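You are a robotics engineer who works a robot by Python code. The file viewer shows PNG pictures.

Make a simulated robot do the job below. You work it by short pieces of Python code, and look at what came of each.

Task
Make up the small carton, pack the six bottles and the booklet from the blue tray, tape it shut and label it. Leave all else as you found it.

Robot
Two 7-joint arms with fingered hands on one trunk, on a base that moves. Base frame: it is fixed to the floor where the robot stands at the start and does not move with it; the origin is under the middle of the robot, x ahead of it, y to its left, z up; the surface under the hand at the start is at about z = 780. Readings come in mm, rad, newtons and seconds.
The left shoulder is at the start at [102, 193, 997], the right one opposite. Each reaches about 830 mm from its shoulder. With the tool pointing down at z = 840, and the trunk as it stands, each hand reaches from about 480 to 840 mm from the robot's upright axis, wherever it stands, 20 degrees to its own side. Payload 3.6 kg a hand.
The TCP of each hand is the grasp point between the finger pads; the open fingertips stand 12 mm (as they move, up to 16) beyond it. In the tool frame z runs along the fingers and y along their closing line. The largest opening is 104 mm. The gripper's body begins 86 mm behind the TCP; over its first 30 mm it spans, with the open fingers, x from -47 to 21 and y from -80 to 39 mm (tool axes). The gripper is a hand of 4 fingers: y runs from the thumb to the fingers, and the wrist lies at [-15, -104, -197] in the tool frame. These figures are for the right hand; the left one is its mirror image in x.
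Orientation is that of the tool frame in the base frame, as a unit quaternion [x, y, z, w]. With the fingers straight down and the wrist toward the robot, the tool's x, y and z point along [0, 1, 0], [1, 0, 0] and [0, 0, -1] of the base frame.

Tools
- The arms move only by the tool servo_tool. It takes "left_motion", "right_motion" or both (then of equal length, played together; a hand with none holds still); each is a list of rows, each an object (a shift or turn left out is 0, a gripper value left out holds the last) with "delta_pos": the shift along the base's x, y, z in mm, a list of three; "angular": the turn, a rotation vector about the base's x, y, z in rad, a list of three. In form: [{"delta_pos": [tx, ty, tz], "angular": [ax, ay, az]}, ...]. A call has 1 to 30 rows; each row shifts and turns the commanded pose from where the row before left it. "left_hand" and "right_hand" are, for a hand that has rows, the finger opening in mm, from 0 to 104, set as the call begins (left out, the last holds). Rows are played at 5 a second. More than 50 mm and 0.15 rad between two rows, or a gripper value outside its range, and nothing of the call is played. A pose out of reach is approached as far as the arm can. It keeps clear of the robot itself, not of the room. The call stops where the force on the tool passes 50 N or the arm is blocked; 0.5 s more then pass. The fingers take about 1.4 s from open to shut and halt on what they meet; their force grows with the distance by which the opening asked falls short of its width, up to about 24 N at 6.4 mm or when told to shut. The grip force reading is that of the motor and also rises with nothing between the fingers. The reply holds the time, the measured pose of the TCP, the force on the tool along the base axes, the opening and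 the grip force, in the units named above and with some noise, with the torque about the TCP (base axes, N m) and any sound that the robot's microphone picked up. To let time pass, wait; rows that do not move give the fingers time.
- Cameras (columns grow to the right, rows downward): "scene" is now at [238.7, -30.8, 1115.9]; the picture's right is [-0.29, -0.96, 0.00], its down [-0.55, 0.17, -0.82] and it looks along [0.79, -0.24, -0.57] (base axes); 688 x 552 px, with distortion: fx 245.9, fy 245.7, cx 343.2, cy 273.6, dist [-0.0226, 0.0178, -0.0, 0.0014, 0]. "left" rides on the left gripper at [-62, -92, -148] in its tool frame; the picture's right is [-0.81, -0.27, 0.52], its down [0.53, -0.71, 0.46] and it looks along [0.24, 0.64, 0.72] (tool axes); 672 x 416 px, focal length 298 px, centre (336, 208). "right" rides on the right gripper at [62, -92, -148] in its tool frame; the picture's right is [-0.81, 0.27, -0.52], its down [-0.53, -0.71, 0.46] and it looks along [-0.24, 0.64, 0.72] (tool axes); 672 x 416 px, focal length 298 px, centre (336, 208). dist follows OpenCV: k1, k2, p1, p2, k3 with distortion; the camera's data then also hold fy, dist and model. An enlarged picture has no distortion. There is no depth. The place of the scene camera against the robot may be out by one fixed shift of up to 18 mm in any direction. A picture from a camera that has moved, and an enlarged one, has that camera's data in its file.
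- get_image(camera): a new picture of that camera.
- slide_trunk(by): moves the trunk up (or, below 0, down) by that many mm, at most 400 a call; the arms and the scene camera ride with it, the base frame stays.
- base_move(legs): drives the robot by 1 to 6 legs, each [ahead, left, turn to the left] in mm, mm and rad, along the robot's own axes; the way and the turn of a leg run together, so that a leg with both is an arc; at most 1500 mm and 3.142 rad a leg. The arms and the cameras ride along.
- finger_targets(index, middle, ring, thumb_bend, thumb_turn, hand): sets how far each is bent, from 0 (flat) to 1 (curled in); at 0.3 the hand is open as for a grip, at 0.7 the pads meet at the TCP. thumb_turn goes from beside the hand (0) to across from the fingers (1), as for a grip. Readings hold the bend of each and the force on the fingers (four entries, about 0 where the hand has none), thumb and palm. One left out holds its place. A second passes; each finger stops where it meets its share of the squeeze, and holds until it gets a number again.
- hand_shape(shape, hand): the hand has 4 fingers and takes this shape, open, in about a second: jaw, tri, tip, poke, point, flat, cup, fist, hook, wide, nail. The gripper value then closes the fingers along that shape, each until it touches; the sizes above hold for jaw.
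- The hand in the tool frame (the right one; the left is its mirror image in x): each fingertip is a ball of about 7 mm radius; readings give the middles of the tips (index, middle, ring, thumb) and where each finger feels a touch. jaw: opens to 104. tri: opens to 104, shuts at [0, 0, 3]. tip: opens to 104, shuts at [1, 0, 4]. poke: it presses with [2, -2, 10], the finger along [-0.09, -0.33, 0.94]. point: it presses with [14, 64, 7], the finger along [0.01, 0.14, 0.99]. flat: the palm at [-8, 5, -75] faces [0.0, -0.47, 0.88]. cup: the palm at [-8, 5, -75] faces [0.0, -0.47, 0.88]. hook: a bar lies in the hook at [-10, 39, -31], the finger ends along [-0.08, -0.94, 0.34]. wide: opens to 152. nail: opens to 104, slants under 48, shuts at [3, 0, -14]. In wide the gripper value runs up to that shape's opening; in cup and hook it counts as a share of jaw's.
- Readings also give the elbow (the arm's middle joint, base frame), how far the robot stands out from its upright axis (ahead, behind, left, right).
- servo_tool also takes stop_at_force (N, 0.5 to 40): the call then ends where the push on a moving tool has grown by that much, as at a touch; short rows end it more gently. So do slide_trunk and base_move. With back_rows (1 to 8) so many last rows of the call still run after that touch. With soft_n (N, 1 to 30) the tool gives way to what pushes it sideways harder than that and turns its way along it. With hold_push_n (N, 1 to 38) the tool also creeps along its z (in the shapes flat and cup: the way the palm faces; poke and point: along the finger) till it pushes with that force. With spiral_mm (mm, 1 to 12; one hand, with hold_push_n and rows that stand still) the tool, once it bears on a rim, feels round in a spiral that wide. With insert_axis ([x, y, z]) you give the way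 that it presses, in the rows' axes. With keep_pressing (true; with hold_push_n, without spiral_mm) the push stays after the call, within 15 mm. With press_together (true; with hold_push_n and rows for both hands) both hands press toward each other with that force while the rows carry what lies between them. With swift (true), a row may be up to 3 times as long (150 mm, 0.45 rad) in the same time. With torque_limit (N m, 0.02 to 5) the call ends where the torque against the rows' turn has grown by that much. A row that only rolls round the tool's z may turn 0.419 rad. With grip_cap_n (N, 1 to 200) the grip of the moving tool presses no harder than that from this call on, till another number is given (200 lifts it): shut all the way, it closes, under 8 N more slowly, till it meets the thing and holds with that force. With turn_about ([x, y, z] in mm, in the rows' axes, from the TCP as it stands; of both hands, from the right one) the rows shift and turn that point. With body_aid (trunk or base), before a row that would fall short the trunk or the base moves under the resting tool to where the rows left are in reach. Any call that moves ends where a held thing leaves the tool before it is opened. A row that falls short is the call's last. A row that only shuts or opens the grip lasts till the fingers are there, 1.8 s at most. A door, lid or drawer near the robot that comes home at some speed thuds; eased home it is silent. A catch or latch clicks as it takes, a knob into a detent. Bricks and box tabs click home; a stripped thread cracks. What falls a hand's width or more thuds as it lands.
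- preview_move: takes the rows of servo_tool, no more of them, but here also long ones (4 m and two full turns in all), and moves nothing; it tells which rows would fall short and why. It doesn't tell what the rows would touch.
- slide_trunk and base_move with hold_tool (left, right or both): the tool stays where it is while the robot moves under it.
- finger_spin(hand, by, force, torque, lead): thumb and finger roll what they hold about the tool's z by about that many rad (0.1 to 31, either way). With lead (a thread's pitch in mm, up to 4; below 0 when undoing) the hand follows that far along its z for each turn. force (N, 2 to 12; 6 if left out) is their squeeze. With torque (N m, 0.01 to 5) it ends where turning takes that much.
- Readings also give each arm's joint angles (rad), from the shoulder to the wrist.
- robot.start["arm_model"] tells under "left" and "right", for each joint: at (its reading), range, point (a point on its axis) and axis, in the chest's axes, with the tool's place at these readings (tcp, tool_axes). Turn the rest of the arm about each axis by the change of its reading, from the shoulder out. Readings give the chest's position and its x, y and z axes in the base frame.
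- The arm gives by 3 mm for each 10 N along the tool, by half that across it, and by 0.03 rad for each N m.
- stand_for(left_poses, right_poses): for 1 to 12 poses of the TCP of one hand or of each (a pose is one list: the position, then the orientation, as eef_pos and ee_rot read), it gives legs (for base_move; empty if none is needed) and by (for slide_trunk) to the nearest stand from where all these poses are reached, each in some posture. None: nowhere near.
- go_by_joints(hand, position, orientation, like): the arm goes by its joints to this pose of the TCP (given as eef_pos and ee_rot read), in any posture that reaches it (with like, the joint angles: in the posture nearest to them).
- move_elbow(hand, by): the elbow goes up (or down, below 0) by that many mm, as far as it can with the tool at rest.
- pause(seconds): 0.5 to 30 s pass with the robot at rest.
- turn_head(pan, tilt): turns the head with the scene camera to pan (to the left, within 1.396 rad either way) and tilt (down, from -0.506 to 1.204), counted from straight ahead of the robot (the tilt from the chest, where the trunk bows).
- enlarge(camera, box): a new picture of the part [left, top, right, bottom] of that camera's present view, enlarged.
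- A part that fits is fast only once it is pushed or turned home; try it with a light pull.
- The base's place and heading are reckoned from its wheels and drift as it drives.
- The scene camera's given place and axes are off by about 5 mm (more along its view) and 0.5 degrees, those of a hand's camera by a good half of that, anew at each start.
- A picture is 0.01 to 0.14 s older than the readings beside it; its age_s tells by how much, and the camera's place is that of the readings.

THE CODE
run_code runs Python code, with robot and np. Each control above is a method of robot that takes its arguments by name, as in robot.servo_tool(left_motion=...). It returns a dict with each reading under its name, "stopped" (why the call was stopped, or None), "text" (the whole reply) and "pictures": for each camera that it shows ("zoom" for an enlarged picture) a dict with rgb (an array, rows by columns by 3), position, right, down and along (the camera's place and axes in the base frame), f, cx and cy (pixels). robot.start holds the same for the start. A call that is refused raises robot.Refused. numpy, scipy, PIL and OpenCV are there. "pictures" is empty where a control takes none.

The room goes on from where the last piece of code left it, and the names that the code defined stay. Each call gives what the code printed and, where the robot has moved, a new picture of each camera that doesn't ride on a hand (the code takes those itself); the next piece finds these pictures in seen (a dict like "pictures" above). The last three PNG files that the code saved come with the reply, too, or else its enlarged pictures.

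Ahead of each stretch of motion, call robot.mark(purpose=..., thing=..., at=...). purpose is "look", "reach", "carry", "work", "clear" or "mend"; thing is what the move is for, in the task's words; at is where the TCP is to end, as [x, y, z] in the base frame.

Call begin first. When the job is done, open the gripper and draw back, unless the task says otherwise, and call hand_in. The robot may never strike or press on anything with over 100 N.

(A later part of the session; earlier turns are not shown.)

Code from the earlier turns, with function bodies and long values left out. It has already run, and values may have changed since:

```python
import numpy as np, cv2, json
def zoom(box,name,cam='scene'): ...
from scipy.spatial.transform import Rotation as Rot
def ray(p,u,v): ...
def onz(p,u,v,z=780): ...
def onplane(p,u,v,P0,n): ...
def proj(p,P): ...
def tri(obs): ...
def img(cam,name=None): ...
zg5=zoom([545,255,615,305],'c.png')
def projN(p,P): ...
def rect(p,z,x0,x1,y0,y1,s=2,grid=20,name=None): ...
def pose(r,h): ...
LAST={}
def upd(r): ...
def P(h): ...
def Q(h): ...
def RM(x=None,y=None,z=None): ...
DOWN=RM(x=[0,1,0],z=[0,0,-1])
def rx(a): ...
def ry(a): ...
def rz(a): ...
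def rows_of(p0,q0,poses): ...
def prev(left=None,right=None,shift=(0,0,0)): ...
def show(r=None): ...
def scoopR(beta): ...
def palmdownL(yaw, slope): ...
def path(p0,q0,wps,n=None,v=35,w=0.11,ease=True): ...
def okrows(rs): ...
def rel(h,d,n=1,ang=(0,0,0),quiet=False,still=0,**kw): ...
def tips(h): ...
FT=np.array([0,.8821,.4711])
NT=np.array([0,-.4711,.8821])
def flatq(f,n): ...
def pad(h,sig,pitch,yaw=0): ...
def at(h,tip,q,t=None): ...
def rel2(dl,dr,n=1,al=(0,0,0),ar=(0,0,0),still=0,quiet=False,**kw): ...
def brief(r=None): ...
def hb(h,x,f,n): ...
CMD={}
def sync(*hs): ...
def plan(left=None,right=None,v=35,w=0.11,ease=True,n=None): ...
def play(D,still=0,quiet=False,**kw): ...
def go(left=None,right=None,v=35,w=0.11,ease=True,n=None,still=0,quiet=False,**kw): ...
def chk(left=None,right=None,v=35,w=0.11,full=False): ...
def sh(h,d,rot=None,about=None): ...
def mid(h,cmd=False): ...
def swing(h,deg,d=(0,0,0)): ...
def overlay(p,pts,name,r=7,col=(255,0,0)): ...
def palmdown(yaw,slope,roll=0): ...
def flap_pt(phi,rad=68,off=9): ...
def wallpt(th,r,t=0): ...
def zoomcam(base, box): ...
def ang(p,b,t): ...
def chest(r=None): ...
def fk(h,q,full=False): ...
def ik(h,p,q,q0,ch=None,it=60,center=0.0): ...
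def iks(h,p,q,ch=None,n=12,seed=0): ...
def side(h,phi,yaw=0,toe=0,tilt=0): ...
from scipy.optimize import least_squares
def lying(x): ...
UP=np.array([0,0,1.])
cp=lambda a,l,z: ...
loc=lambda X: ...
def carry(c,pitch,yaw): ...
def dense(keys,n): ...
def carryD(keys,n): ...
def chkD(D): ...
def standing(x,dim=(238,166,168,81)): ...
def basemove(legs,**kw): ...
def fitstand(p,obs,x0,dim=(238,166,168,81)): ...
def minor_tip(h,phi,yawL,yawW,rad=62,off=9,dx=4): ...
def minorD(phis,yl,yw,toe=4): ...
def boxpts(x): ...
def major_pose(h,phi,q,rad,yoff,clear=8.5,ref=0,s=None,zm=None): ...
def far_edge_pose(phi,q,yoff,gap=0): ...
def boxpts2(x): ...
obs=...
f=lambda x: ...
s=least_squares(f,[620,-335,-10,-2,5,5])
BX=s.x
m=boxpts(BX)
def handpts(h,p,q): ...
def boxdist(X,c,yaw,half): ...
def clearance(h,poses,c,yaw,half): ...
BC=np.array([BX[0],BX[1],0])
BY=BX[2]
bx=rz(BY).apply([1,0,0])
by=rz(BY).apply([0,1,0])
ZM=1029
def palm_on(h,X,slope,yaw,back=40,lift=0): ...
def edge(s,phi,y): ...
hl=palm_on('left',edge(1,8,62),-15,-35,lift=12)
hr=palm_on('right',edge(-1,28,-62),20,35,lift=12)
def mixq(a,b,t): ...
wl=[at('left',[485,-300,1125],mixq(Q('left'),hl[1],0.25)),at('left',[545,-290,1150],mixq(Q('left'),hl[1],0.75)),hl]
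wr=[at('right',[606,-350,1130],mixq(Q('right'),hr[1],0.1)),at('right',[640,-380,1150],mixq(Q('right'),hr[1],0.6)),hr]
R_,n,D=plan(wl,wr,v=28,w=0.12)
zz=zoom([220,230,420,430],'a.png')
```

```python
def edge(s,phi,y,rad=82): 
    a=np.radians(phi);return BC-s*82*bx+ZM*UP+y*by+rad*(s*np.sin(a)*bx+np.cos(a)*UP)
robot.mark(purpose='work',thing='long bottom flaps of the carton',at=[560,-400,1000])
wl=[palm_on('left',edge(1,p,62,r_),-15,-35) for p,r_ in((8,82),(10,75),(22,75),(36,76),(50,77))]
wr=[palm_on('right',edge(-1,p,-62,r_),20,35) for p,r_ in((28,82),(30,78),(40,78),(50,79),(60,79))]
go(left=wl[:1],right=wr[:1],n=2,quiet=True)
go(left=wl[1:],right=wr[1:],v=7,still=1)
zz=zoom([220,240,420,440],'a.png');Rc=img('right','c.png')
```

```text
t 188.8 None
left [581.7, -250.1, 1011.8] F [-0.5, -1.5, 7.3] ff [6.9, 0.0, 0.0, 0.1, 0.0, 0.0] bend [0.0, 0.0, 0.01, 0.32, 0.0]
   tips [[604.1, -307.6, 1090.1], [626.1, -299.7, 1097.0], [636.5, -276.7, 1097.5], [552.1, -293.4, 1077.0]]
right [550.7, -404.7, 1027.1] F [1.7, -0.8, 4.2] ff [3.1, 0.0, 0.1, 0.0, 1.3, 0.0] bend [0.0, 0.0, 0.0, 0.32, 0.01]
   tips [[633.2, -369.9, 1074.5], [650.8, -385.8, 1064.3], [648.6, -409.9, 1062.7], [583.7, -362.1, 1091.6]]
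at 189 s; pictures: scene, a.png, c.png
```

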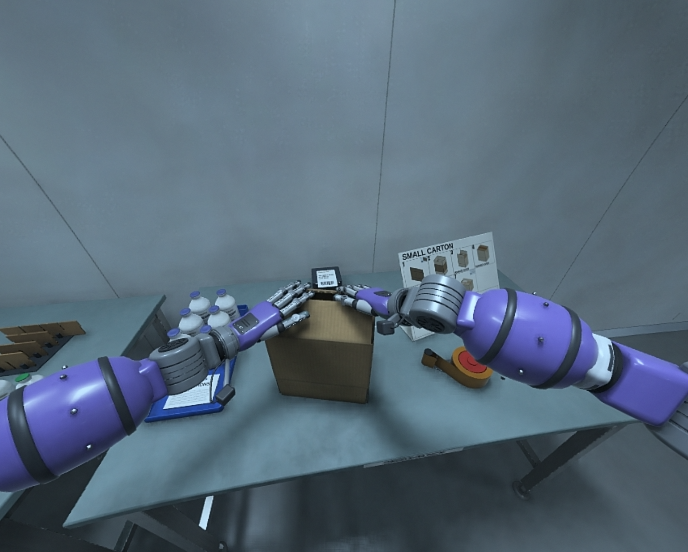

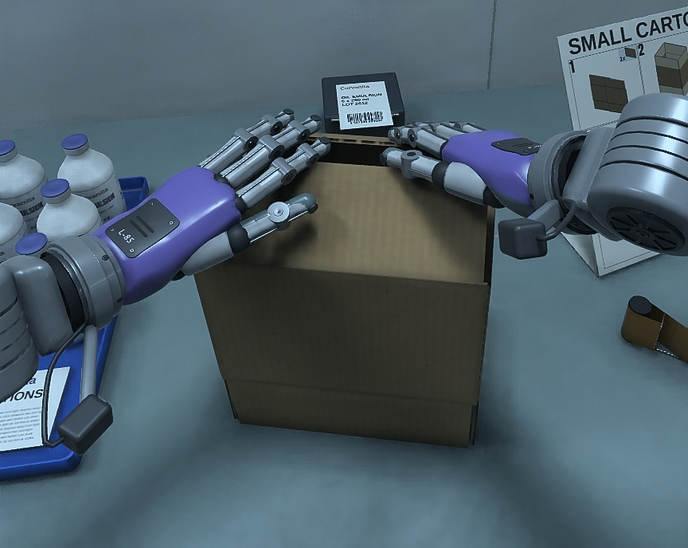

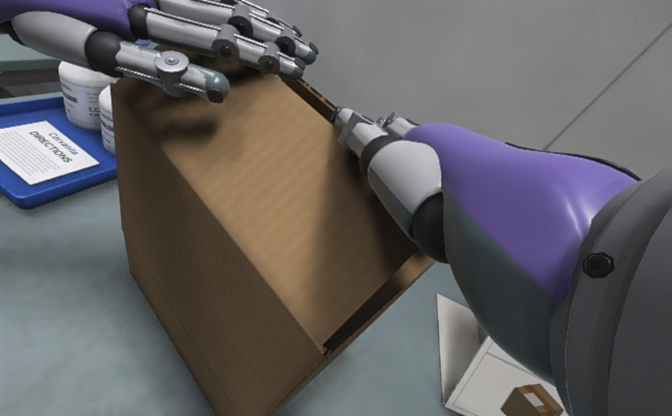

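```python
wl=[palm_on('left',edge(1,p,62,r_),sl,-35) for p,r_,sl in((64,79,-9),(78,81,-2),(88,82,4))]
wr=[palm_on('right',edge(-1,p,-62,82),sl,35,lift=lift) for p,sl,lift in((72,16,0),(82,12,3),(89,10,6))]
go(left=wl,right=wr,v=7,w=0.05,still=3)
zz=zoom([220,240,420,440],'a.png');Rc=img('right','c.png');Lc=img('left','b.png')
```

```text
t 191.5 None
left [584.0, -250.3, 978.0] F [0.4, -0.8, 3.4] ff [3.8, 0.0, 0.1, 0.0, 0.1, 0.0] bend [0.0, 0.0, 0.0, 0.32, 0.0]
   tips [[629.7, -311.9, 1042.5], [652.4, -305.0, 1041.4], [662.6, -281.9, 1040.2], [576.0, -298.3, 1046.1]]
right [545.7, -404.8, 986.1] F [-0.1, -0.1, 3.1] ff [1.8, 0.5, 1.1, 0.0, 0.0, 0.0] bend [0.01, 0.0, 0.0, 0.7, 0.0]
   tips [[617.8, -367.4, 1041.3], [637.9, -384.5, 1040.9], [638.2, -408.4, 1038.9], [567.3, -358.9, 1054.7]]
at 191 s; pictures: scene, a.png, c.png, b.png
```

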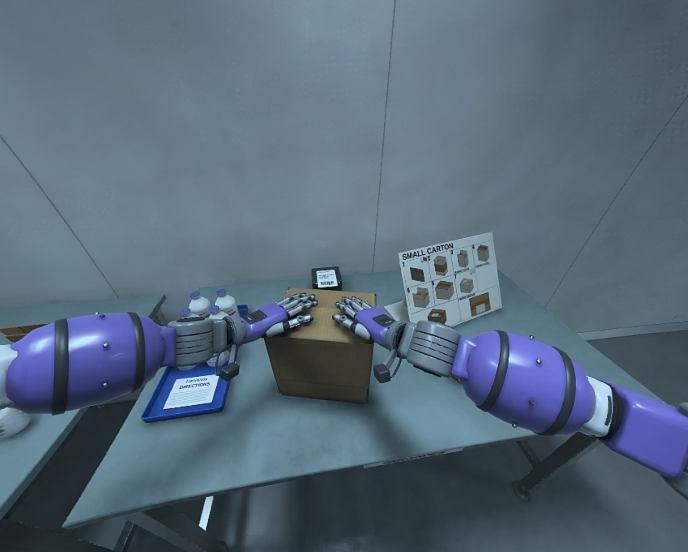

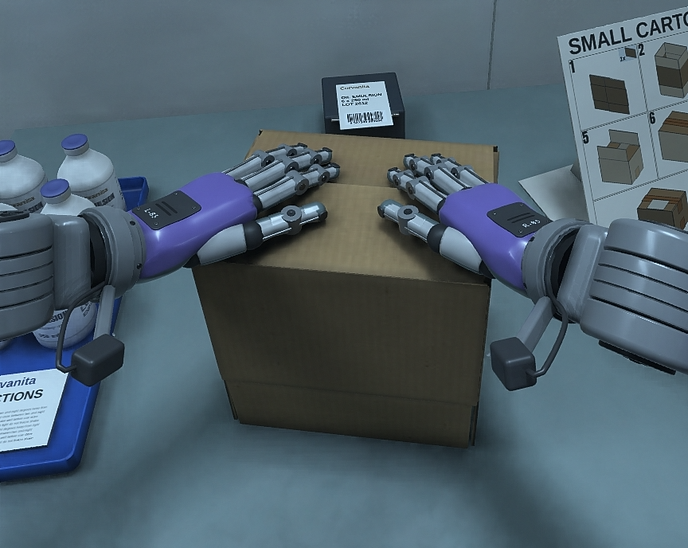

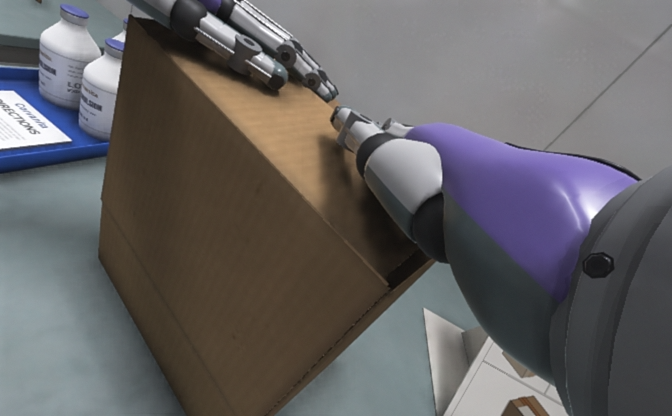

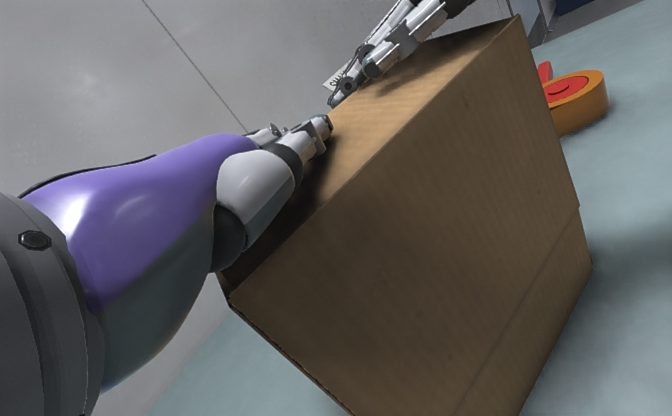

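```python
go(left=[sh('left',[0,0,-6])],right=[sh('right',[0,0,-6])],n=3,still=3)
r=upd(robot.pause(seconds=6));brief()
zz=zoom([220,240,420,440],'a.png')
```

```text
t 193.2 None
left [583.9, -250.6, 972.8] F [0.8, -0.9, 4.2] ff [4.2, 0.5, 0.9, 0.0, 0.0, 0.0] bend [0.0, 0.0, 0.0, 0.7, 0.0]
   tips [[629.0, -312.1, 1036.2], [652.7, -304.7, 1036.6], [662.6, -283.0, 1035.1], [577.1, -298.8, 1041.6]]
right [545.0, -403.3, 978.5] F [-1.4, 0.3, 4.2] ff [0.1, 2.2, 1.1, 0.1, 0.0, 0.0] bend [0.0, 0.0, 0.0, 0.7, 0.0]
   tips [[618.0, -366.6, 1036.3], [636.9, -382.7, 1033.9], [636.2, -407.0, 1033.8], [566.5, -357.1, 1047.0]]
t 199.2 None
left [584.3, -250.8, 972.5] F [0.4, -0.8, 5.1] ff [1.9, 0.4, 0.5, 0.1, 1.8, 0.1] bend [0.0, 0.0, 0.0, 0.32, 0.01]
   tips [[629.5, -313.0, 1038.9], [655.1, -305.1, 1035.0], [663.2, -282.9, 1034.0], [577.1, -298.9, 1040.9]]
right [545.5, -403.8, 980.0] F [0.5, -0.4, 6.5] ff [0.0, 4.4, 1.7, 0.1, 0.1, 0.0] bend [0.0, 0.0, 0.0, 0.7, 0.0]
   tips [[617.5, -367.4, 1037.2], [637.5, -383.4, 1032.1], [635.8, -407.9, 1033.1], [566.8, -357.5, 1048.5]]
at 199 s; pictures: scene, a.png
```

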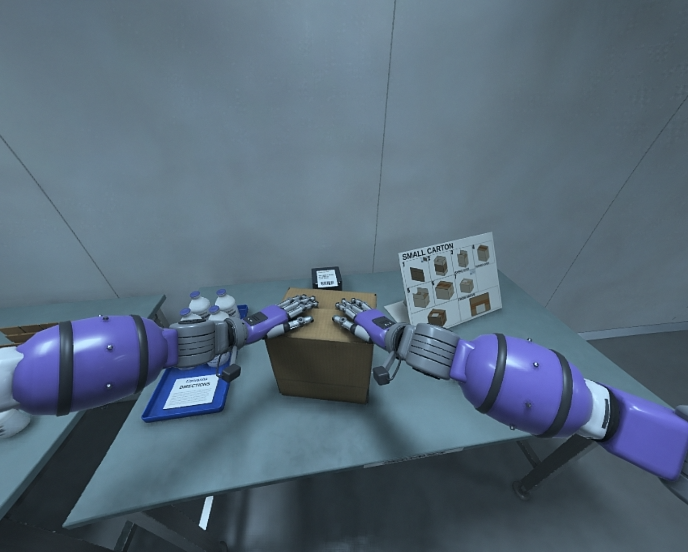

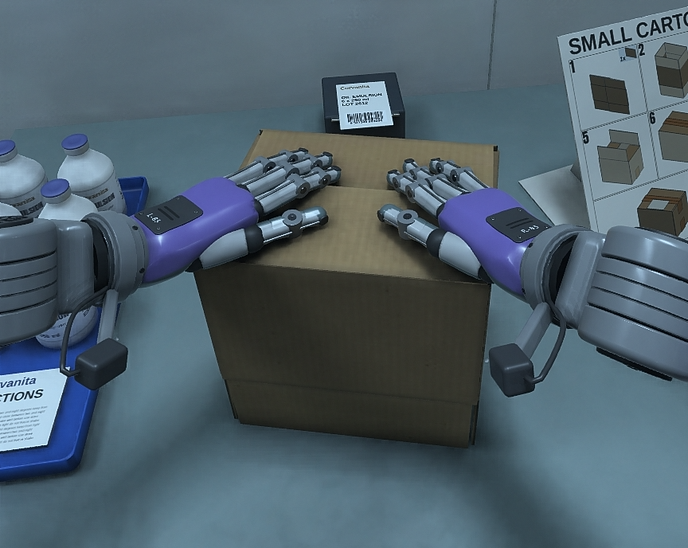

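```python
robot.mark(purpose='reach',thing='tape gun',at=[560,-850,1050])
print(CMD['left'][0]-P('left'),CMD['right'][0]-P('right'))
qG=rz(9.5)*DOWN
wr=[sh('right',[0,-5,30]),([530,-560,1040],mixq(Q('right'),qG,0.5)),([545,-800,1060],qG)]
chk(right=wr)
go(right=wr[:1],left=[sh('left',[0,0,-2])],n=3,quiet=True)
go(right=wr[1:],v=40,still=1);sync('right')
zz=zoom([220,240,420,440],'a.png')
r=upd(robot.hand_shape(shape='hook',hand='right'));print(r['right_fingertips'],r['right_bend'],r['right_finger_gap'])
Rc=img('right','c.png')
```

```text
[-1.48 -0.34 -3.02] [-0.03 -0.21 -1.12]
14 rows: every row is in reach
t 203.1 None
left [585.4, -250.3, 970.4] F [1.0, -1.5, 7.0] ff [3.3, 1.6, 1.9, 0.0, 0.3, 0.0] bend [0.0, 0.0, 0.0, 0.7, 0.0]
   tips [[630.3, -311.9, 1034.8], [653.5, -306.2, 1034.8], [664.7, -282.6, 1033.5], [578.2, -299.8, 1039.6]]
right [545.4, -802.5, 1057.3] F [0.4, -0.1, 0.2] ff [0.0, 0.0, 0.1, 0.0, 0.1, 0.0] bend [0.0, 0.0, 0.01, 0.7, 0.0]
   tips [[637.3, -775.0, 1081.5], [652.5, -794.7, 1076.1], [644.5, -818.3, 1077.0], [595.6, -752.2, 1104.6]]
[[8.2, 34.5, -15.9], [-9.7, 38.0, -8.8], [-27.8, 33.6, -14.3], [48.6, 49.2, -43.2]] [0.58, 0.51, 0.55, 0.76, 0.16] 40.2
at 204 s; pictures: scene, a.png, c.png
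```

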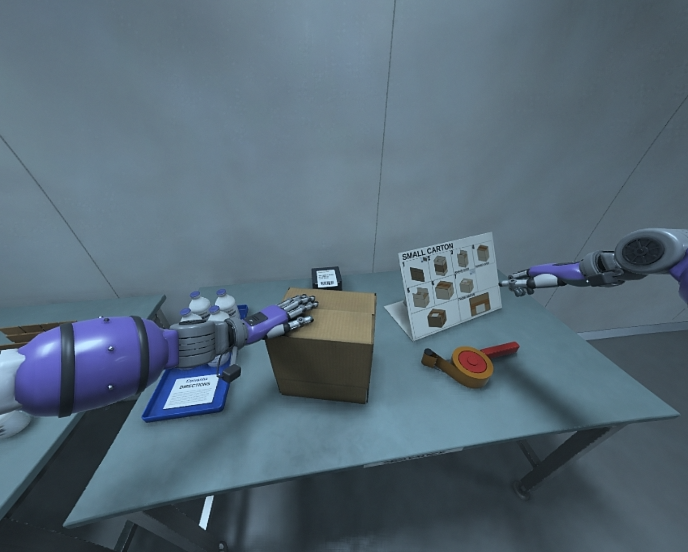

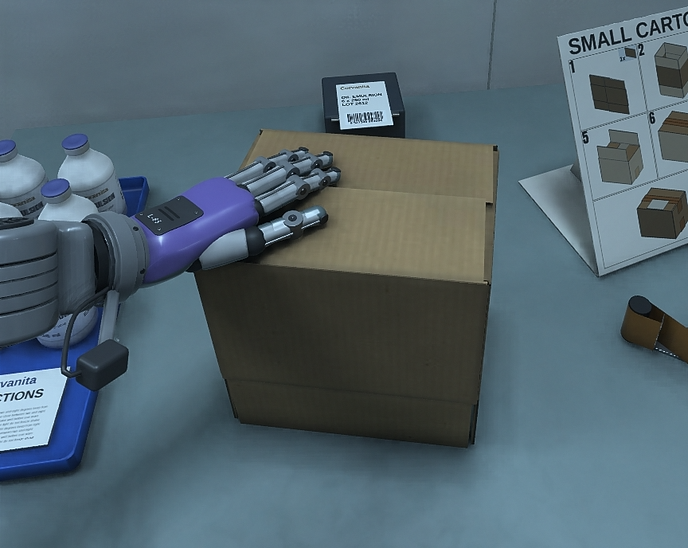

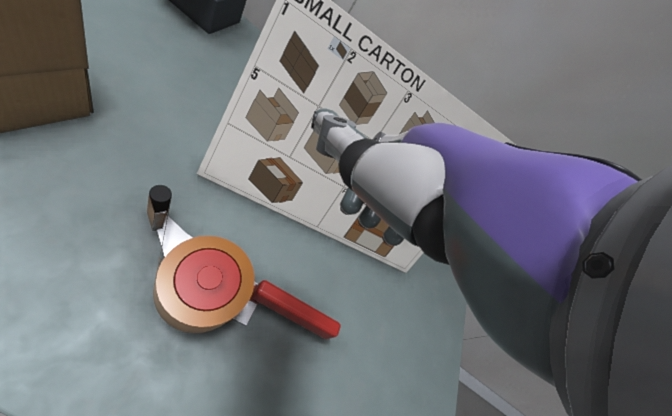

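```python
zg6=zoom([135,175,355,350],'x.png',cam='right')
rect(zg6,825,480,700,-960,-600,2.5,name='a.png')
zg7=zoom([455,330,530,385],'b.png')
zh=zoom([490,250,580,320],'c.png')
```

```text
at 204 s; pictures: a.png, b.png, c.png
```

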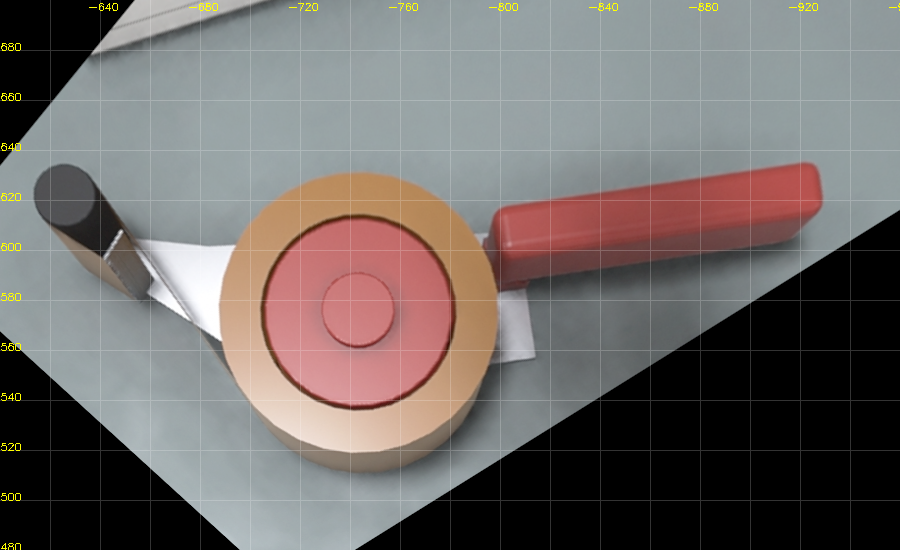

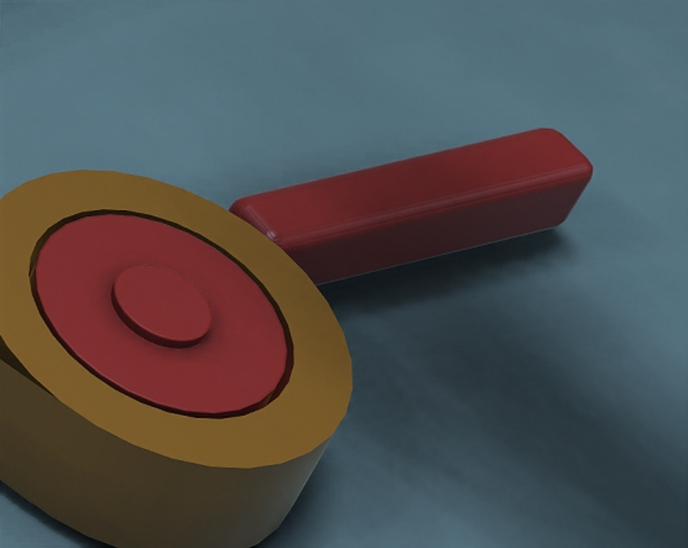

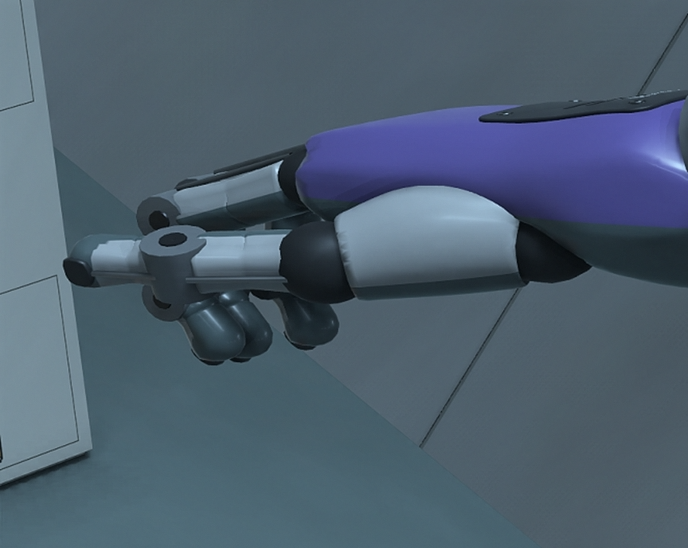

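```python
zg8=zoom([240,265,350,350],'a.png',cam='right')
def unrect(x,y,z=825): return np.array([x,y,z])
# silhouettes: (picture, pixel, which) which: +1 far-top edge, -1 near-bottom edge
sil=[(zg7,(300,183),1),(zg7,(520,132),1),(zg7,(340,280),-1),(zg7,(540,233),-1),(zg5,(120,229),1),(zg5,(515,161),1),(zg5,(320,359),-1),(zg5,(520,323),-1)]
for X,s_ in [((620,-820),1),((633.5,-910),1),((590,-820),-1),((602.5,-905),-1)]:
    sil.append((zg6,tuple(proj(zg6,[*X,825])),s_))
def res(x,rr=3):
    x0,sl,w,zt,zb=x;d=np.array([-np.tan(np.radians(sl)),1,0]);d/=np.linalg.norm(d);n=np.array([d[1],-d[0],0]);out=[]
    for p,uv,s_ in sil:
        o,r_=ray(p,*uv);A=np.array([x0,-860,0])+s_*(w/2-rr)*n+UP*((zt-rr) if s_>0 else (zb+rr))
        m=np.cross(d,r_);m/=np.linalg.norm(m);m=m*np.sign(m[2])
        out.append((o-A)@m-s_*rr)
    return out
s=least_squares(res,[615,8,20,826,798]);print(s.x,np.round(s.fun,1))
print('roll c',onz(zg6,*proj(zg6,[575,-743,825]),838),'roller',onz(zg6,*proj(zg6,[622,-626,825]),840))
print('roll c scene',onz(zg7,161,315,838))
```

```text
[617.96   8.09  21.22 818.01 786.29] [-2.  -1.9 -2.2 -2.6  0.7  0.7  1.2  0.9  0.9  1.6  1.2  1.6]
roll c [ 570.55 -743.47  838.  ] roller [ 615.03 -631.11  840.  ]
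roll c scene [ 563.67 -745.33  838.  ]
at 204 s; pictures: a.png
```

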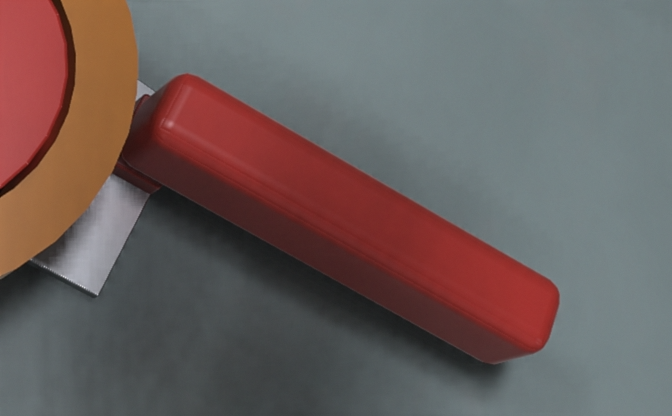

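```python
def shifted(p,d):
    q=dict(p);q['position']=np.array(p['position'])+np.array(d,float);return q
ref=np.array([567,-744,838.])
a6=shifted(zg6,ref-np.array([570.55,-743.47,838]));a7=shifted(zg7,ref-np.array([563.67,-745.33,838]));a5=shifted(zg5,ref-np.array([564.5,-743,838]))
sil=[({id(zg7):a7,id(zg5):a5,id(zg6):a6}[id(p)],uv,s_) for p,uv,s_ in sil]
s=least_squares(res,[615,8,20,826,798]);print(s.x,np.round(s.fun,1))
print(LAST['right_joint angles'],LAST['left_joint angles'])
```

```text
[612.37   8.21  21.61 826.91 797.26] [ 1.   1.   0.7  0.2 -0.3 -0.4  0.  -0.4 -0.9 -0.4 -0.4 -0.1]
[1.148, 1.326, -1.04, 1.395, 1.552, -0.899, -0.178] [1.415, 0.806, -1.831, 1.6, 0.227, -0.042, 1.164]
at 204 s; pictures: none, as the robot has not moved
```

```python
ROLL0=np.array([567.,-744,813.5]);ROLLER0=np.array([612.5,-631.5,813.5])
PSI=25
qGr=rz(PSI)*DOWN;pGr=np.array([567.,-744,826])+qGr.apply([8,0,0])
# gun frame as it lies: u=+x, w=-y, a=+z ; pose of the tool in that frame
def gunframe(u,w): return RM(x=u,y=w)   # columns u, w, u x w
G_lie=gunframe([1,0,0],[0,-1,0])
TG=(G_lie.inv().apply(pGr-ROLLER0),G_lie.inv()*qGr)
def gunpose(roller,tau,T=None):
    T=T or TG;t=np.radians(tau);u=np.cos(t)*by-np.sin(t)*UP;w=np.sin(t)*by+np.cos(t)*UP;G=gunframe(u,w)
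    return (np.array(roller)+G.apply(T[0]),G*T[1])
top=lambda l,z:BC+l*by+z*UP
ch160=(np.array([60.7+59.7,-324,1158.4]),np.array([[0.87,0,-0.4931],[0,1,0],[0.4931,0,0.87]]).T)
seq=[(pGr+[0,0,80],qGr),(pGr,qGr),(pGr+[0,0,100],qGr),gunpose(top(-260,1000),0),gunpose(top(-132,970),0),gunpose(top(-132,1030),0),gunpose(top(-119,1043),15),gunpose(top(0,1043),30),gunpose(top(119,1043),40),gunpose(top(132,1030),50),gunpose(top(132,950),50),gunpose(top(150,950),20)]
x=np.array(LAST['right_joint angles']);pp,qq=P('right')-[0,0,150],Q('right')
for p,q in seq:
    for a,b in path(pp,qq,[(p,q)],v=40,w=0.15): x,e,el,mg=ik('right',a,b,x,ch160,center=0.3,it=12)
    pp,qq=p,q;print(p.round(),x.round(2),round(e,1),el.round(),round(mg,2),'wrist',(p+q.apply([-15,-104,-197])).round())
```

```text
[ 564. -737.  906.] [ 1.29  1.47 -0.85  1.7   1.67 -0.88 -0.3 ] 0.0 [ 188. -825. 1124.] 0.81 wrist [ 476. -794. 1103.]
[ 564. -737.  826.] [ 1.17  1.4  -0.92  1.63  1.64 -0.7  -0.37] 0.0 [ 197. -820. 1100.] 0.89 wrist [ 476. -794. 1023.]
[ 564. -737.  926.] [ 1.3   1.48 -0.8   1.71  1.67 -0.94 -0.29] 0.0 [ 187. -825. 1127.] 0.8 wrist [ 476. -794. 1123.]
[ 536. -637. 1105.] [ 1.45  1.95 -1.01  2.48  0.44 -0.2  -0.65] 0.0 [  73. -816. 1215.] 0.03 wrist [ 325. -682. 1163.]
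[ 563. -512. 1075.] [ 1.45  1.36 -0.97  2.51  0.33 -0.88 -0.71] 68.9 [ 220. -816. 1108.] 0.0 wrist [ 352. -557. 1133.]
[ 563. -512. 1135.] [ 1.64  1.33 -0.88  2.51  0.66 -0.97 -0.83] 55.3 [ 233. -814. 1124.] 0.0 wrist [ 352. -557. 1193.]
[ 571. -471. 1157.] [ 1.9   1.   -0.96  2.51  0.81 -1.4  -1.05] 0.0 [ 327. -766. 1130.] 0.0 wrist [ 364. -499. 1236.]
[ 602. -325. 1159.] [ 2.26  0.41 -1.37  2.15  0.8  -1.64 -0.96] 0.0 [ 430. -615. 1207.] 0.36 wrist [ 400. -330. 1252.]
[ 631. -189. 1155.] [ 2.4  -0.06 -1.53  1.6   0.89 -1.58 -1.05] 0.0 [ 432. -467. 1244.] 0.34 wrist [ 432. -178. 1256.]
[ 638. -158. 1135.] [ 2.39 -0.23 -1.59  1.37  0.93 -1.59 -1.2 ] 0.0 [ 421. -418. 1238.] 0.17 wrist [ 443. -129. 1239.]
[ 638. -158. 1055.] [ 2.24 -0.23 -1.69  1.42  0.8  -1.56 -1.1 ] 0.0 [ 432. -417. 1192.] 0.17 wrist [ 443. -129. 1159.]
[ 629. -198. 1066.] [ 2.11  0.06 -1.59  1.83  0.46 -1.49 -0.69] 0.0 [ 451. -507. 1156.] 0.46 wrist [ 424. -219. 1150.]
at 204 s; pictures: none, as the robot has not moved
```

```python
def simarm(h,seq,ch=None,x=None,start=None,pr=True):
    x=np.array(LAST[h+'_joint angles'] if x is None else x);pp,qq=start or CMD[h];out=[]
    for p,q in seq:
        for a,b in path(pp,qq,[(p,q)],v=40,w=0.15): x,e,el,mg=ik(h,a,b,x,ch,center=0.3,it=12)
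        pp,qq=p,q;out.append((x,el))
        if pr: print(np.round(p),x.round(2),round(e,1),el.round(),round(mg,2),'wrist',(p+q.apply([15 if h=='left' else -15,-104,-197])).round())
    return out
_=simarm('right',seq)
r=robot.preview_move(right_motion=rows_of(*CMD['right'],seq));print(r['text'])
```

```text
[ 564. -737.  906.] [ 0.91  1.05 -1.02  1.15  1.67 -0.71 -0.62] 0.0 [ 201. -775. 1194.] 1.11 wrist [ 476. -794. 1103.]
[ 564. -737.  826.] [ 0.82  0.85 -0.93  0.84  1.75 -0.66 -0.9 ] 0.0 [ 221. -737. 1148.] 0.81 wrist [ 476. -794. 1023.]
[ 564. -737.  926.] [ 0.88  1.06 -0.92  1.2   1.6  -0.77 -0.57] 0.0 [ 195. -778. 1195.] 1.16 wrist [ 476. -794. 1123.]
[ 536. -637. 1105.] [ 0.3   1.48 -0.64  2.14 -0.61 -0.27 -0.01] 0.0 [  96. -826. 1268.] 0.38 wrist [ 325. -682. 1163.]
[ 563. -512. 1075.] [ 0.64  1.06 -0.97  2.15 -0.2  -0.59 -0.65] 0.0 [ 165. -777. 1165.] 0.37 wrist [ 352. -557. 1133.]
[ 563. -512. 1135.] [ 0.81  1.12 -0.98  2.26  0.03 -0.68 -0.74] 0.0 [ 176. -788. 1197.] 0.26 wrist [ 352. -557. 1193.]
[ 571. -471. 1157.] [ 1.07  0.95 -1.12  2.27  0.26 -1.03 -1.05] 0.0 [ 236. -756. 1200.] 0.24 wrist [ 364. -499. 1236.]
[ 602. -325. 1159.] [ 1.29  0.39 -1.3   1.95  0.25 -1.43 -1.2 ] 0.0 [ 343. -609. 1196.] 0.56 wrist [ 400. -330. 1252.]
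[ 631. -189. 1155.] [ 1.46 -0.09 -1.45  1.37  0.33 -1.43 -1.25] 0.0 [ 366. -459. 1237.] 0.31 wrist [ 432. -178. 1256.]
[ 638. -158. 1135.] [ 1.49 -0.28 -1.53  1.08  0.4  -1.4  -1.36] 0.0 [ 352. -404. 1248.] 0.13 wrist [ 443. -129. 1239.]
[ 638. -158. 1055.] [ 1.34 -0.31 -1.6   0.95  0.28 -1.28 -1.3 ] 0.0 [ 335. -394. 1206.] 0.09 wrist [ 443. -129. 1159.]
[ 629. -198. 1066.] [ 1.2   0.03 -1.46  1.43 -0.02 -1.15 -0.91] 0.0 [ 341. -496. 1160.] 0.43 wrist [ 424. -219. 1150.]
right hand would fall short: row 11, 12 (row 11: the arm would meet the other arm; short by 45.0 mm and 0.0 rad; another posture of the arm reaches the last pose; with body_aid the robot looks for a place from which the rows are in reach)
right fingertips at the last pose, as now bent (base frame): [[617.0, -176.0, 1038.0], [626.0, -161.0, 1048.0], [624.0, -151.0, 1065.0], [587.0, -187.0, 998.0]]
at 204 s; pictures: scene
```

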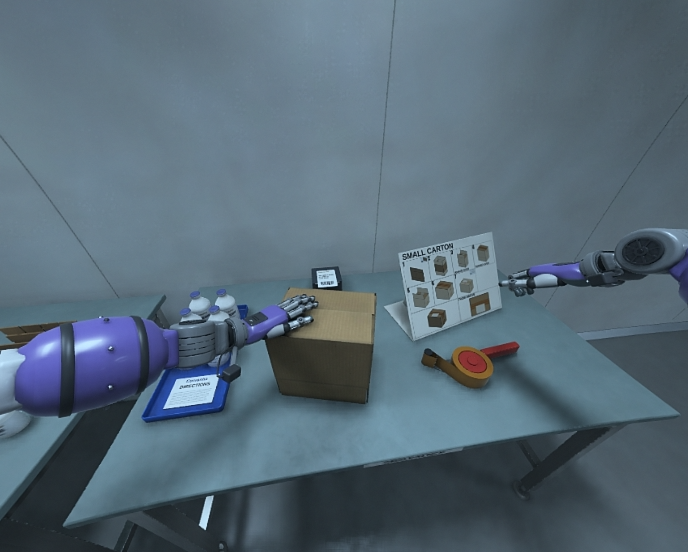

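```python
r=upd(robot.hand_shape(shape='wide',hand='right'));print(r['right_fingertips'],r['right_finger_gap'])
robot.mark(purpose='reach',thing='tape gun',at=list(pGr))
go(right=[(pGr+[-3,-10,130],qGr),(pGr+[0,0,62],qGr)],v=30,quiet=True);print(CMD['right'][0]-P('right'))
Rc=img('right','c.png')
rect(Rc,838,480,700,-860,-600,3,name='a.png')
zg7=zoom([410,300,560,410],'b.png')
```

```text
[[6.1, 80.0, -13.6], [-10.9, 79.0, -11.3], [-28.2, 78.8, -14.7], [10.5, -75.3, -7.6]] 128.1
[ 0.02 -0.25 -1.1 ]
at 207 s; pictures: scene, c.png, a.png, b.png
```

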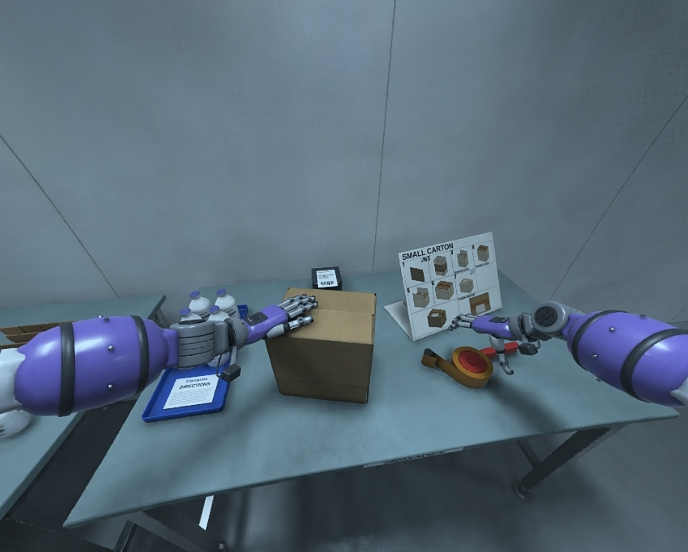

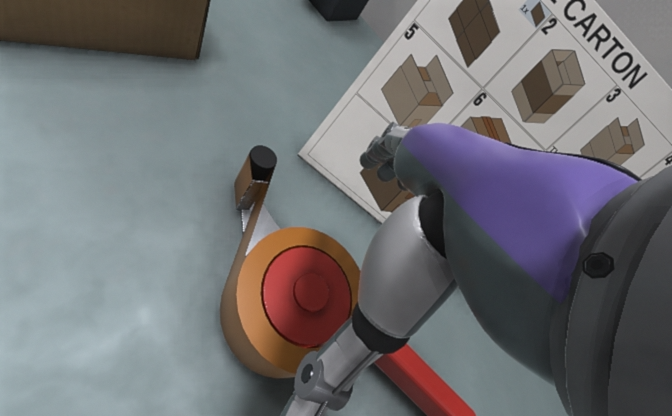

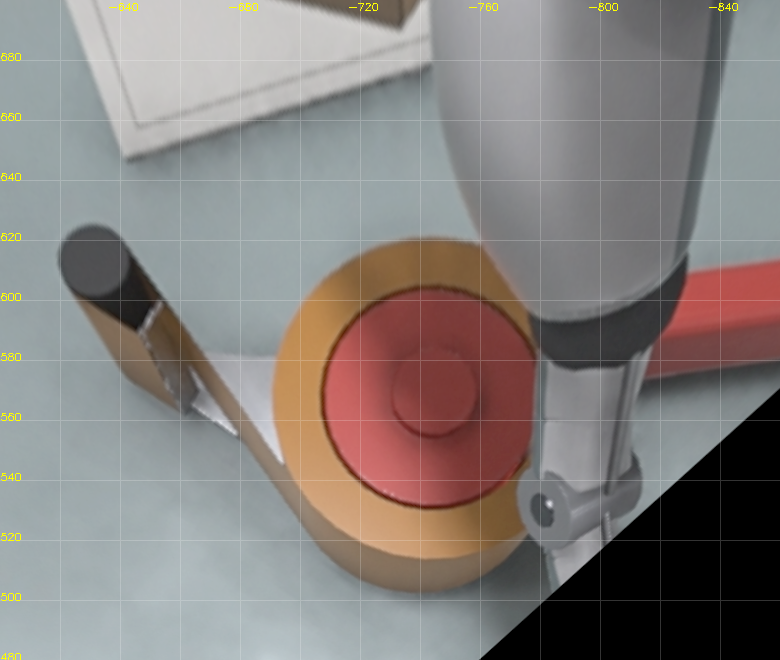

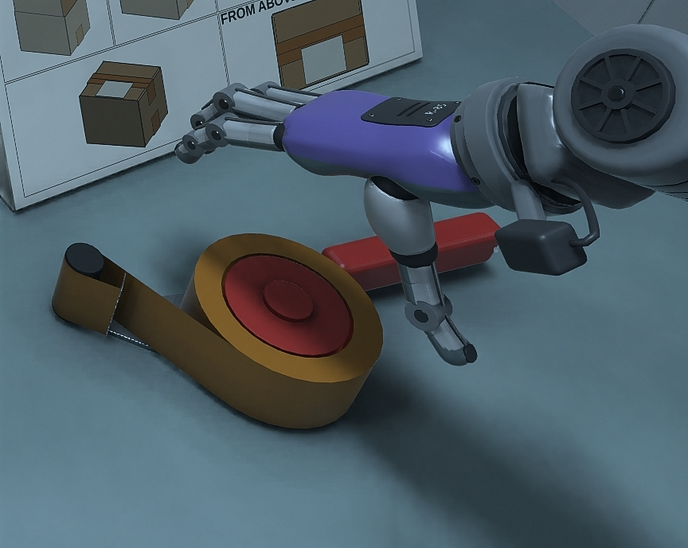

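```python
pGr=np.array([567.5,-744,823])+qGr.apply([8,0,0])
go(right=[(pGr,qGr)],v=20,quiet=True)
r=upd(robot.servo_tool(right_motion=[{'delta_pos':[0,0,0]}]*4,right_hand=0));brief();print(r['right_finger_gap'],r['right_grasp_force'],r['right_fingertips'])
print([k for k in r if 'touch' in k],[r[k] for k in r if 'touch' in k])
Rc=img('right','c.png');zg7=zoom([410,300,560,410],'b.png')
```

```text
t 211.7 None
left [585.0, -249.5, 972.2] F [1.0, 0.0, 7.0] ff [2.5, 2.4, 1.4, 0.0, 1.7, 0.0] bend [0.0, 0.0, 0.0, 0.7, 0.0]
   tips [[630.7, -310.7, 1039.6], [653.8, -304.0, 1037.3], [663.6, -280.9, 1037.6], [577.6, -298.0, 1041.3]]
right [563.8, -734.7, 826.9] F [1.5, 1.0, 3.1] ff [6.1, 2.5, 1.2, 0.0, 7.6, 0.0] bend [0.31, 0.32, 0.34, 0.34, 0.97]
   tips [[612.9, -705.5, 823.8], [620.1, -720.6, 823.1], [625.4, -737.5, 827.3], [508.3, -760.4, 825.7]]
102.7 9.3 [[6.0, 56.8, 3.4], [-10.8, 57.0, 4.1], [-28.3, 54.8, -0.1], [-0.1, -61.2, 0.9]]
['left_touch', 'right_touch'] [[[-12.2, 81.6, -34.8], [11.0, 104.0, -16.6], [33.3, 96.8, -21.3], [-40.4, 53.8, -41.5]], [[5.5, 49.1, -7.1], [-12.4, 52.4, 3.7], [-26.0, 49.1, 0.4], [-1.0, -53.5, -6.4]]]
at 212 s; pictures: scene, c.png, b.png
```

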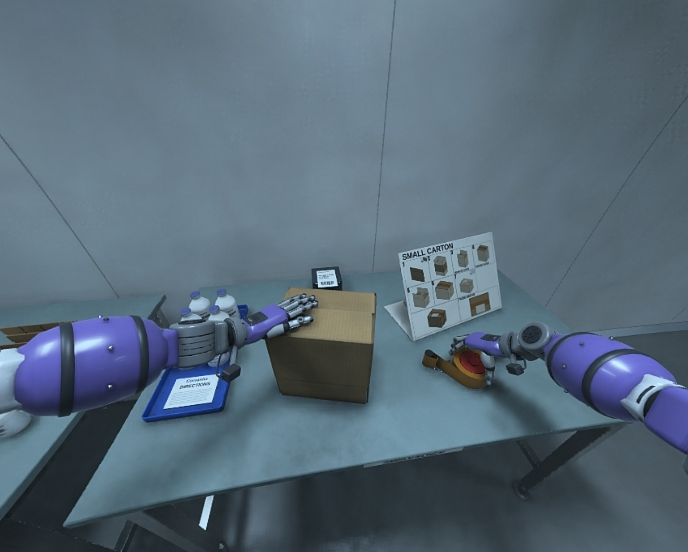

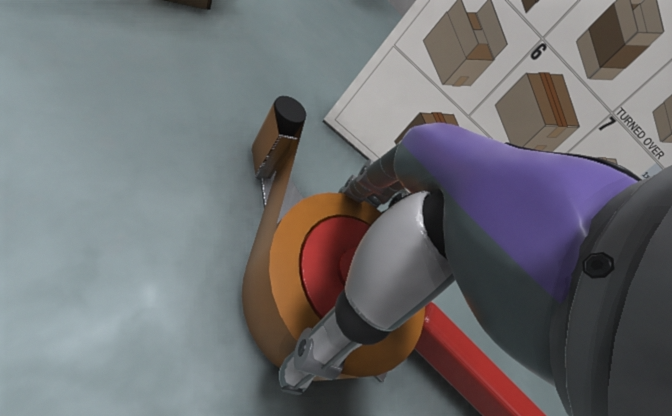

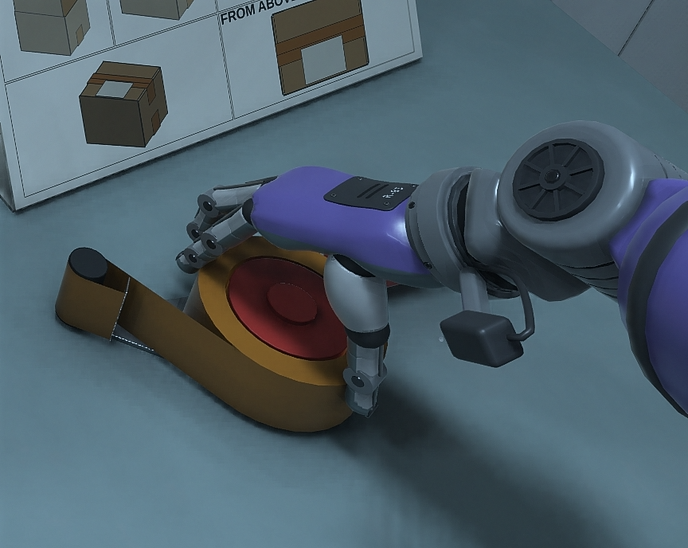

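```python
r=upd(robot.pause(seconds=1.0));brief();print(r['right_finger_gap'],r['right_grasp_force'],r['right_fingertips'],r['right_touch'])
print([l for l in r['text'].split('\n') if not l.startswith(('left_','right_'))])
```

```text
t 213.4 None
left [585.2, -249.3, 972.0] F [1.9, -1.3, 6.3] ff [3.3, 2.1, 1.7, 0.1, 0.1, 0.0] bend [0.0, 0.0, 0.0, 0.7, 0.0]
   tips [[629.7, -311.5, 1035.7], [653.9, -304.1, 1035.0], [663.4, -281.1, 1034.2], [577.4, -298.1, 1040.3]]
right [563.2, -734.4, 828.1] F [0.9, 0.8, 4.7] ff [14.4, 5.8, 2.2, 0.0, 21.1, 0.1] bend [0.31, 0.32, 0.34, 0.35, 0.97]
   tips [[611.6, -704.7, 824.2], [618.8, -720.7, 824.6], [624.0, -737.1, 828.0], [509.3, -759.6, 826.7]]
96.7 23.6 [[6.6, 56.4, 4.2], [-11.0, 56.2, 3.8], [-28.0, 54.0, 0.4], [-0.2, -59.5, 1.1]] [[5.7, 49.2, -6.3], [-12.6, 52.1, 3.1], [-25.5, 48.5, 1.4], [-0.3, -52.8, -6.3]]
['t: 213.4', 'trunk travel left (down, up): [-532.0, 4.0]', 'robot x, y, heading: [60.8, -323.8, -0.003]', 'stands out: [614.0, 260.0, 471.0, 544.0]', 'chest position: [45.8, -324.0, 1313.6]', 'chest axes: [[0.9909, -0.0022, -0.1344], [0.0022, 1.0, -0.0003], [0.1344, 0.0, 0.9909]]', 'head pan, tilt: [-0.099, 0.6]']
at 213 s; pictures: scene
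```

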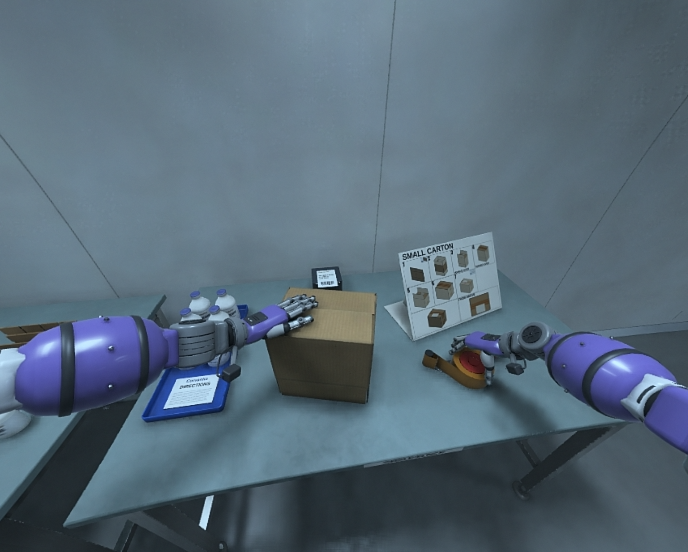

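```python
zq0=zoom([235,85,335,215],'a.png',cam='right')
GRASP_POSE=(P('right'),Q('right'))
robot.mark(purpose='carry',thing='tape gun',at=[540,-640,1105])
go(right=[(pGr+[0,0,30],qGr),(pGr+[-10,0,110],qGr)],v=25,still=3);print(LAST['right_wrist_torque'],LAST['right_touch'])
zq1=zoom([235,85,335,215],'b.png',cam='right')
```

```text
t 215.8 None
left [585.6, -249.4, 971.7] F [1.4, -0.1, 5.6] ff [2.6, 1.7, 2.1, 0.0, 0.2, 0.0] bend [0.0, 0.0, 0.0, 0.7, 0.0]
   tips [[630.7, -311.2, 1036.5], [654.8, -303.6, 1035.2], [664.7, -282.1, 1034.3], [578.4, -298.4, 1040.0]]
right [554.0, -733.2, 932.4] F [-0.5, 0.2, -3.5] ff [15.5, 7.7, 2.8, 0.0, 24.3, 0.0] bend [0.32, 0.32, 0.34, 0.37, 0.97]
   tips [[602.4, -703.5, 928.3], [609.6, -719.5, 928.7], [614.0, -735.0, 931.4], [499.9, -756.9, 931.1]]
[0.09, 0.05, 0.0] [[6.5, 48.6, -5.8], [-11.7, 52.2, 4.5], [-26.1, 49.6, 1.2], [0.1, -53.0, -5.3]]
at 216 s; pictures: scene, a.png, b.png
```

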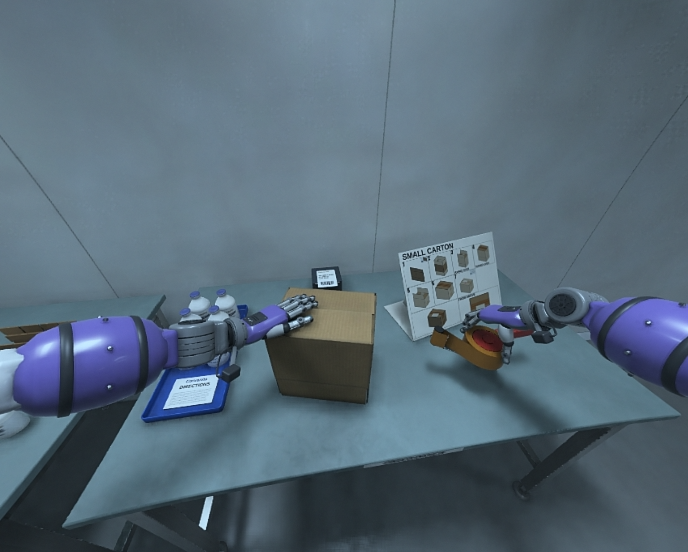

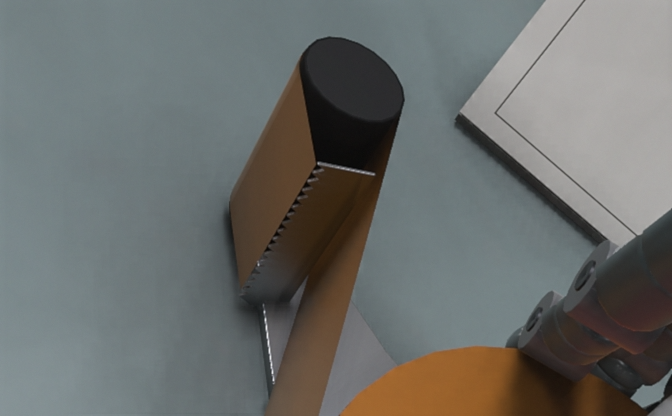

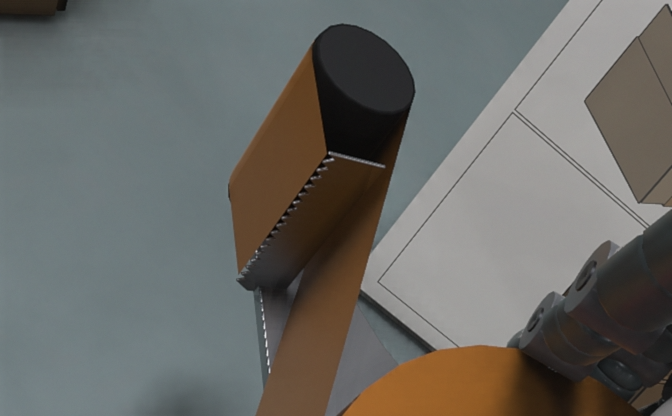

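```python
GP0=dict(rt=np.array([613,-631,839.7]))
def px(p,uv,z): return onz(p,*uv,z)
GM=dict(rt=px(zq0,(353,80),839.7),bt=px(zq0,(317,163),838),bb=px(zq0,(244,297),789),bs=px(zq0,(375,174),838));print(GM)
ROLLER0=GM['rt']-[0,0,26.2]
TG=(G_lie.inv().apply(GRASP_POSE[0]-ROLLER0),G_lie.inv()*GRASP_POSE[1]);print(TG[0],np.degrees(TG[1].as_rotvec()))
w1=gunpose(top(-165,985),0)
wr=[([545,-700,1030],mixq(qGr,w1[1],0.45)),w1]
R_,n,D=plan(None,wr,v=30,w=0.12)
def gunpts(p,q,T=None):
    T=T or TG;G=q*T[1].inv();o=p-G.apply(T[0])
    return o,G
for p,q in D['right']:
    o,G=gunpts(p,q);print(o.round(),(o+G.apply([8,296,0])).round(),round(boxdist(o,[*BC[:2],905],BY,[83,120,125])),end=' | ')
chk(right=wr,v=30,w=0.12)
```

```text
{'rt': array([ 609.02, -632.24,  839.7 ]), 'bt': array([ 586.24, -647.16,  838.  ]), 'bb': array([ 586.24, -648.86,  789.  ]), 'bs': array([ 597.61, -653.93,  838.  ])}
[-45.82 102.16 -14.6 ] [  -0.27    0.27 -114.91]
[ 596. -634.  923.] [ 613. -929.  935.] 173 | [ 589. -631.  933.] [ 623. -923.  969.] 172 | [ 582. -627.  942.] [ 631. -913. 1002.] 170 | [ 576. -623.  950.] [ 638. -900. 1035.] 167 | [ 571. -619.  956.] [ 644. -884. 1067.] 164 | [ 567. -615.  962.] [ 648. -866. 1097.] 161 | [ 563. -611.  966.] [ 650. -845. 1125.] 157 | [ 560. -607.  969.] [ 651. -822. 1150.] 154 | [ 558. -602.  971.] [ 650. -798. 1174.] 150 | [ 558. -596.  973.] [ 647. -769. 1196.] 144 | [ 557. -588.  975.] [ 643. -738. 1215.] 136 | [ 558. -578.  977.] [ 637. -704. 1233.] 126 | [ 560. -567.  979.] [ 629. -668. 1248.] 115 | [ 562. -554.  981.] [ 620. -630. 1261.] 102 | [ 566. -540.  982.] [ 610. -591. 1270.] 87 | [ 570. -524.  983.] [ 598. -552. 1277.] 71 | [ 575. -508.  985.] [ 586. -511. 1280.] 54 | [ 578. -499.  985.] [ 580. -491. 1281.] 45 | 18 rows: every row is in reach
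at 216 s; pictures: scene
```

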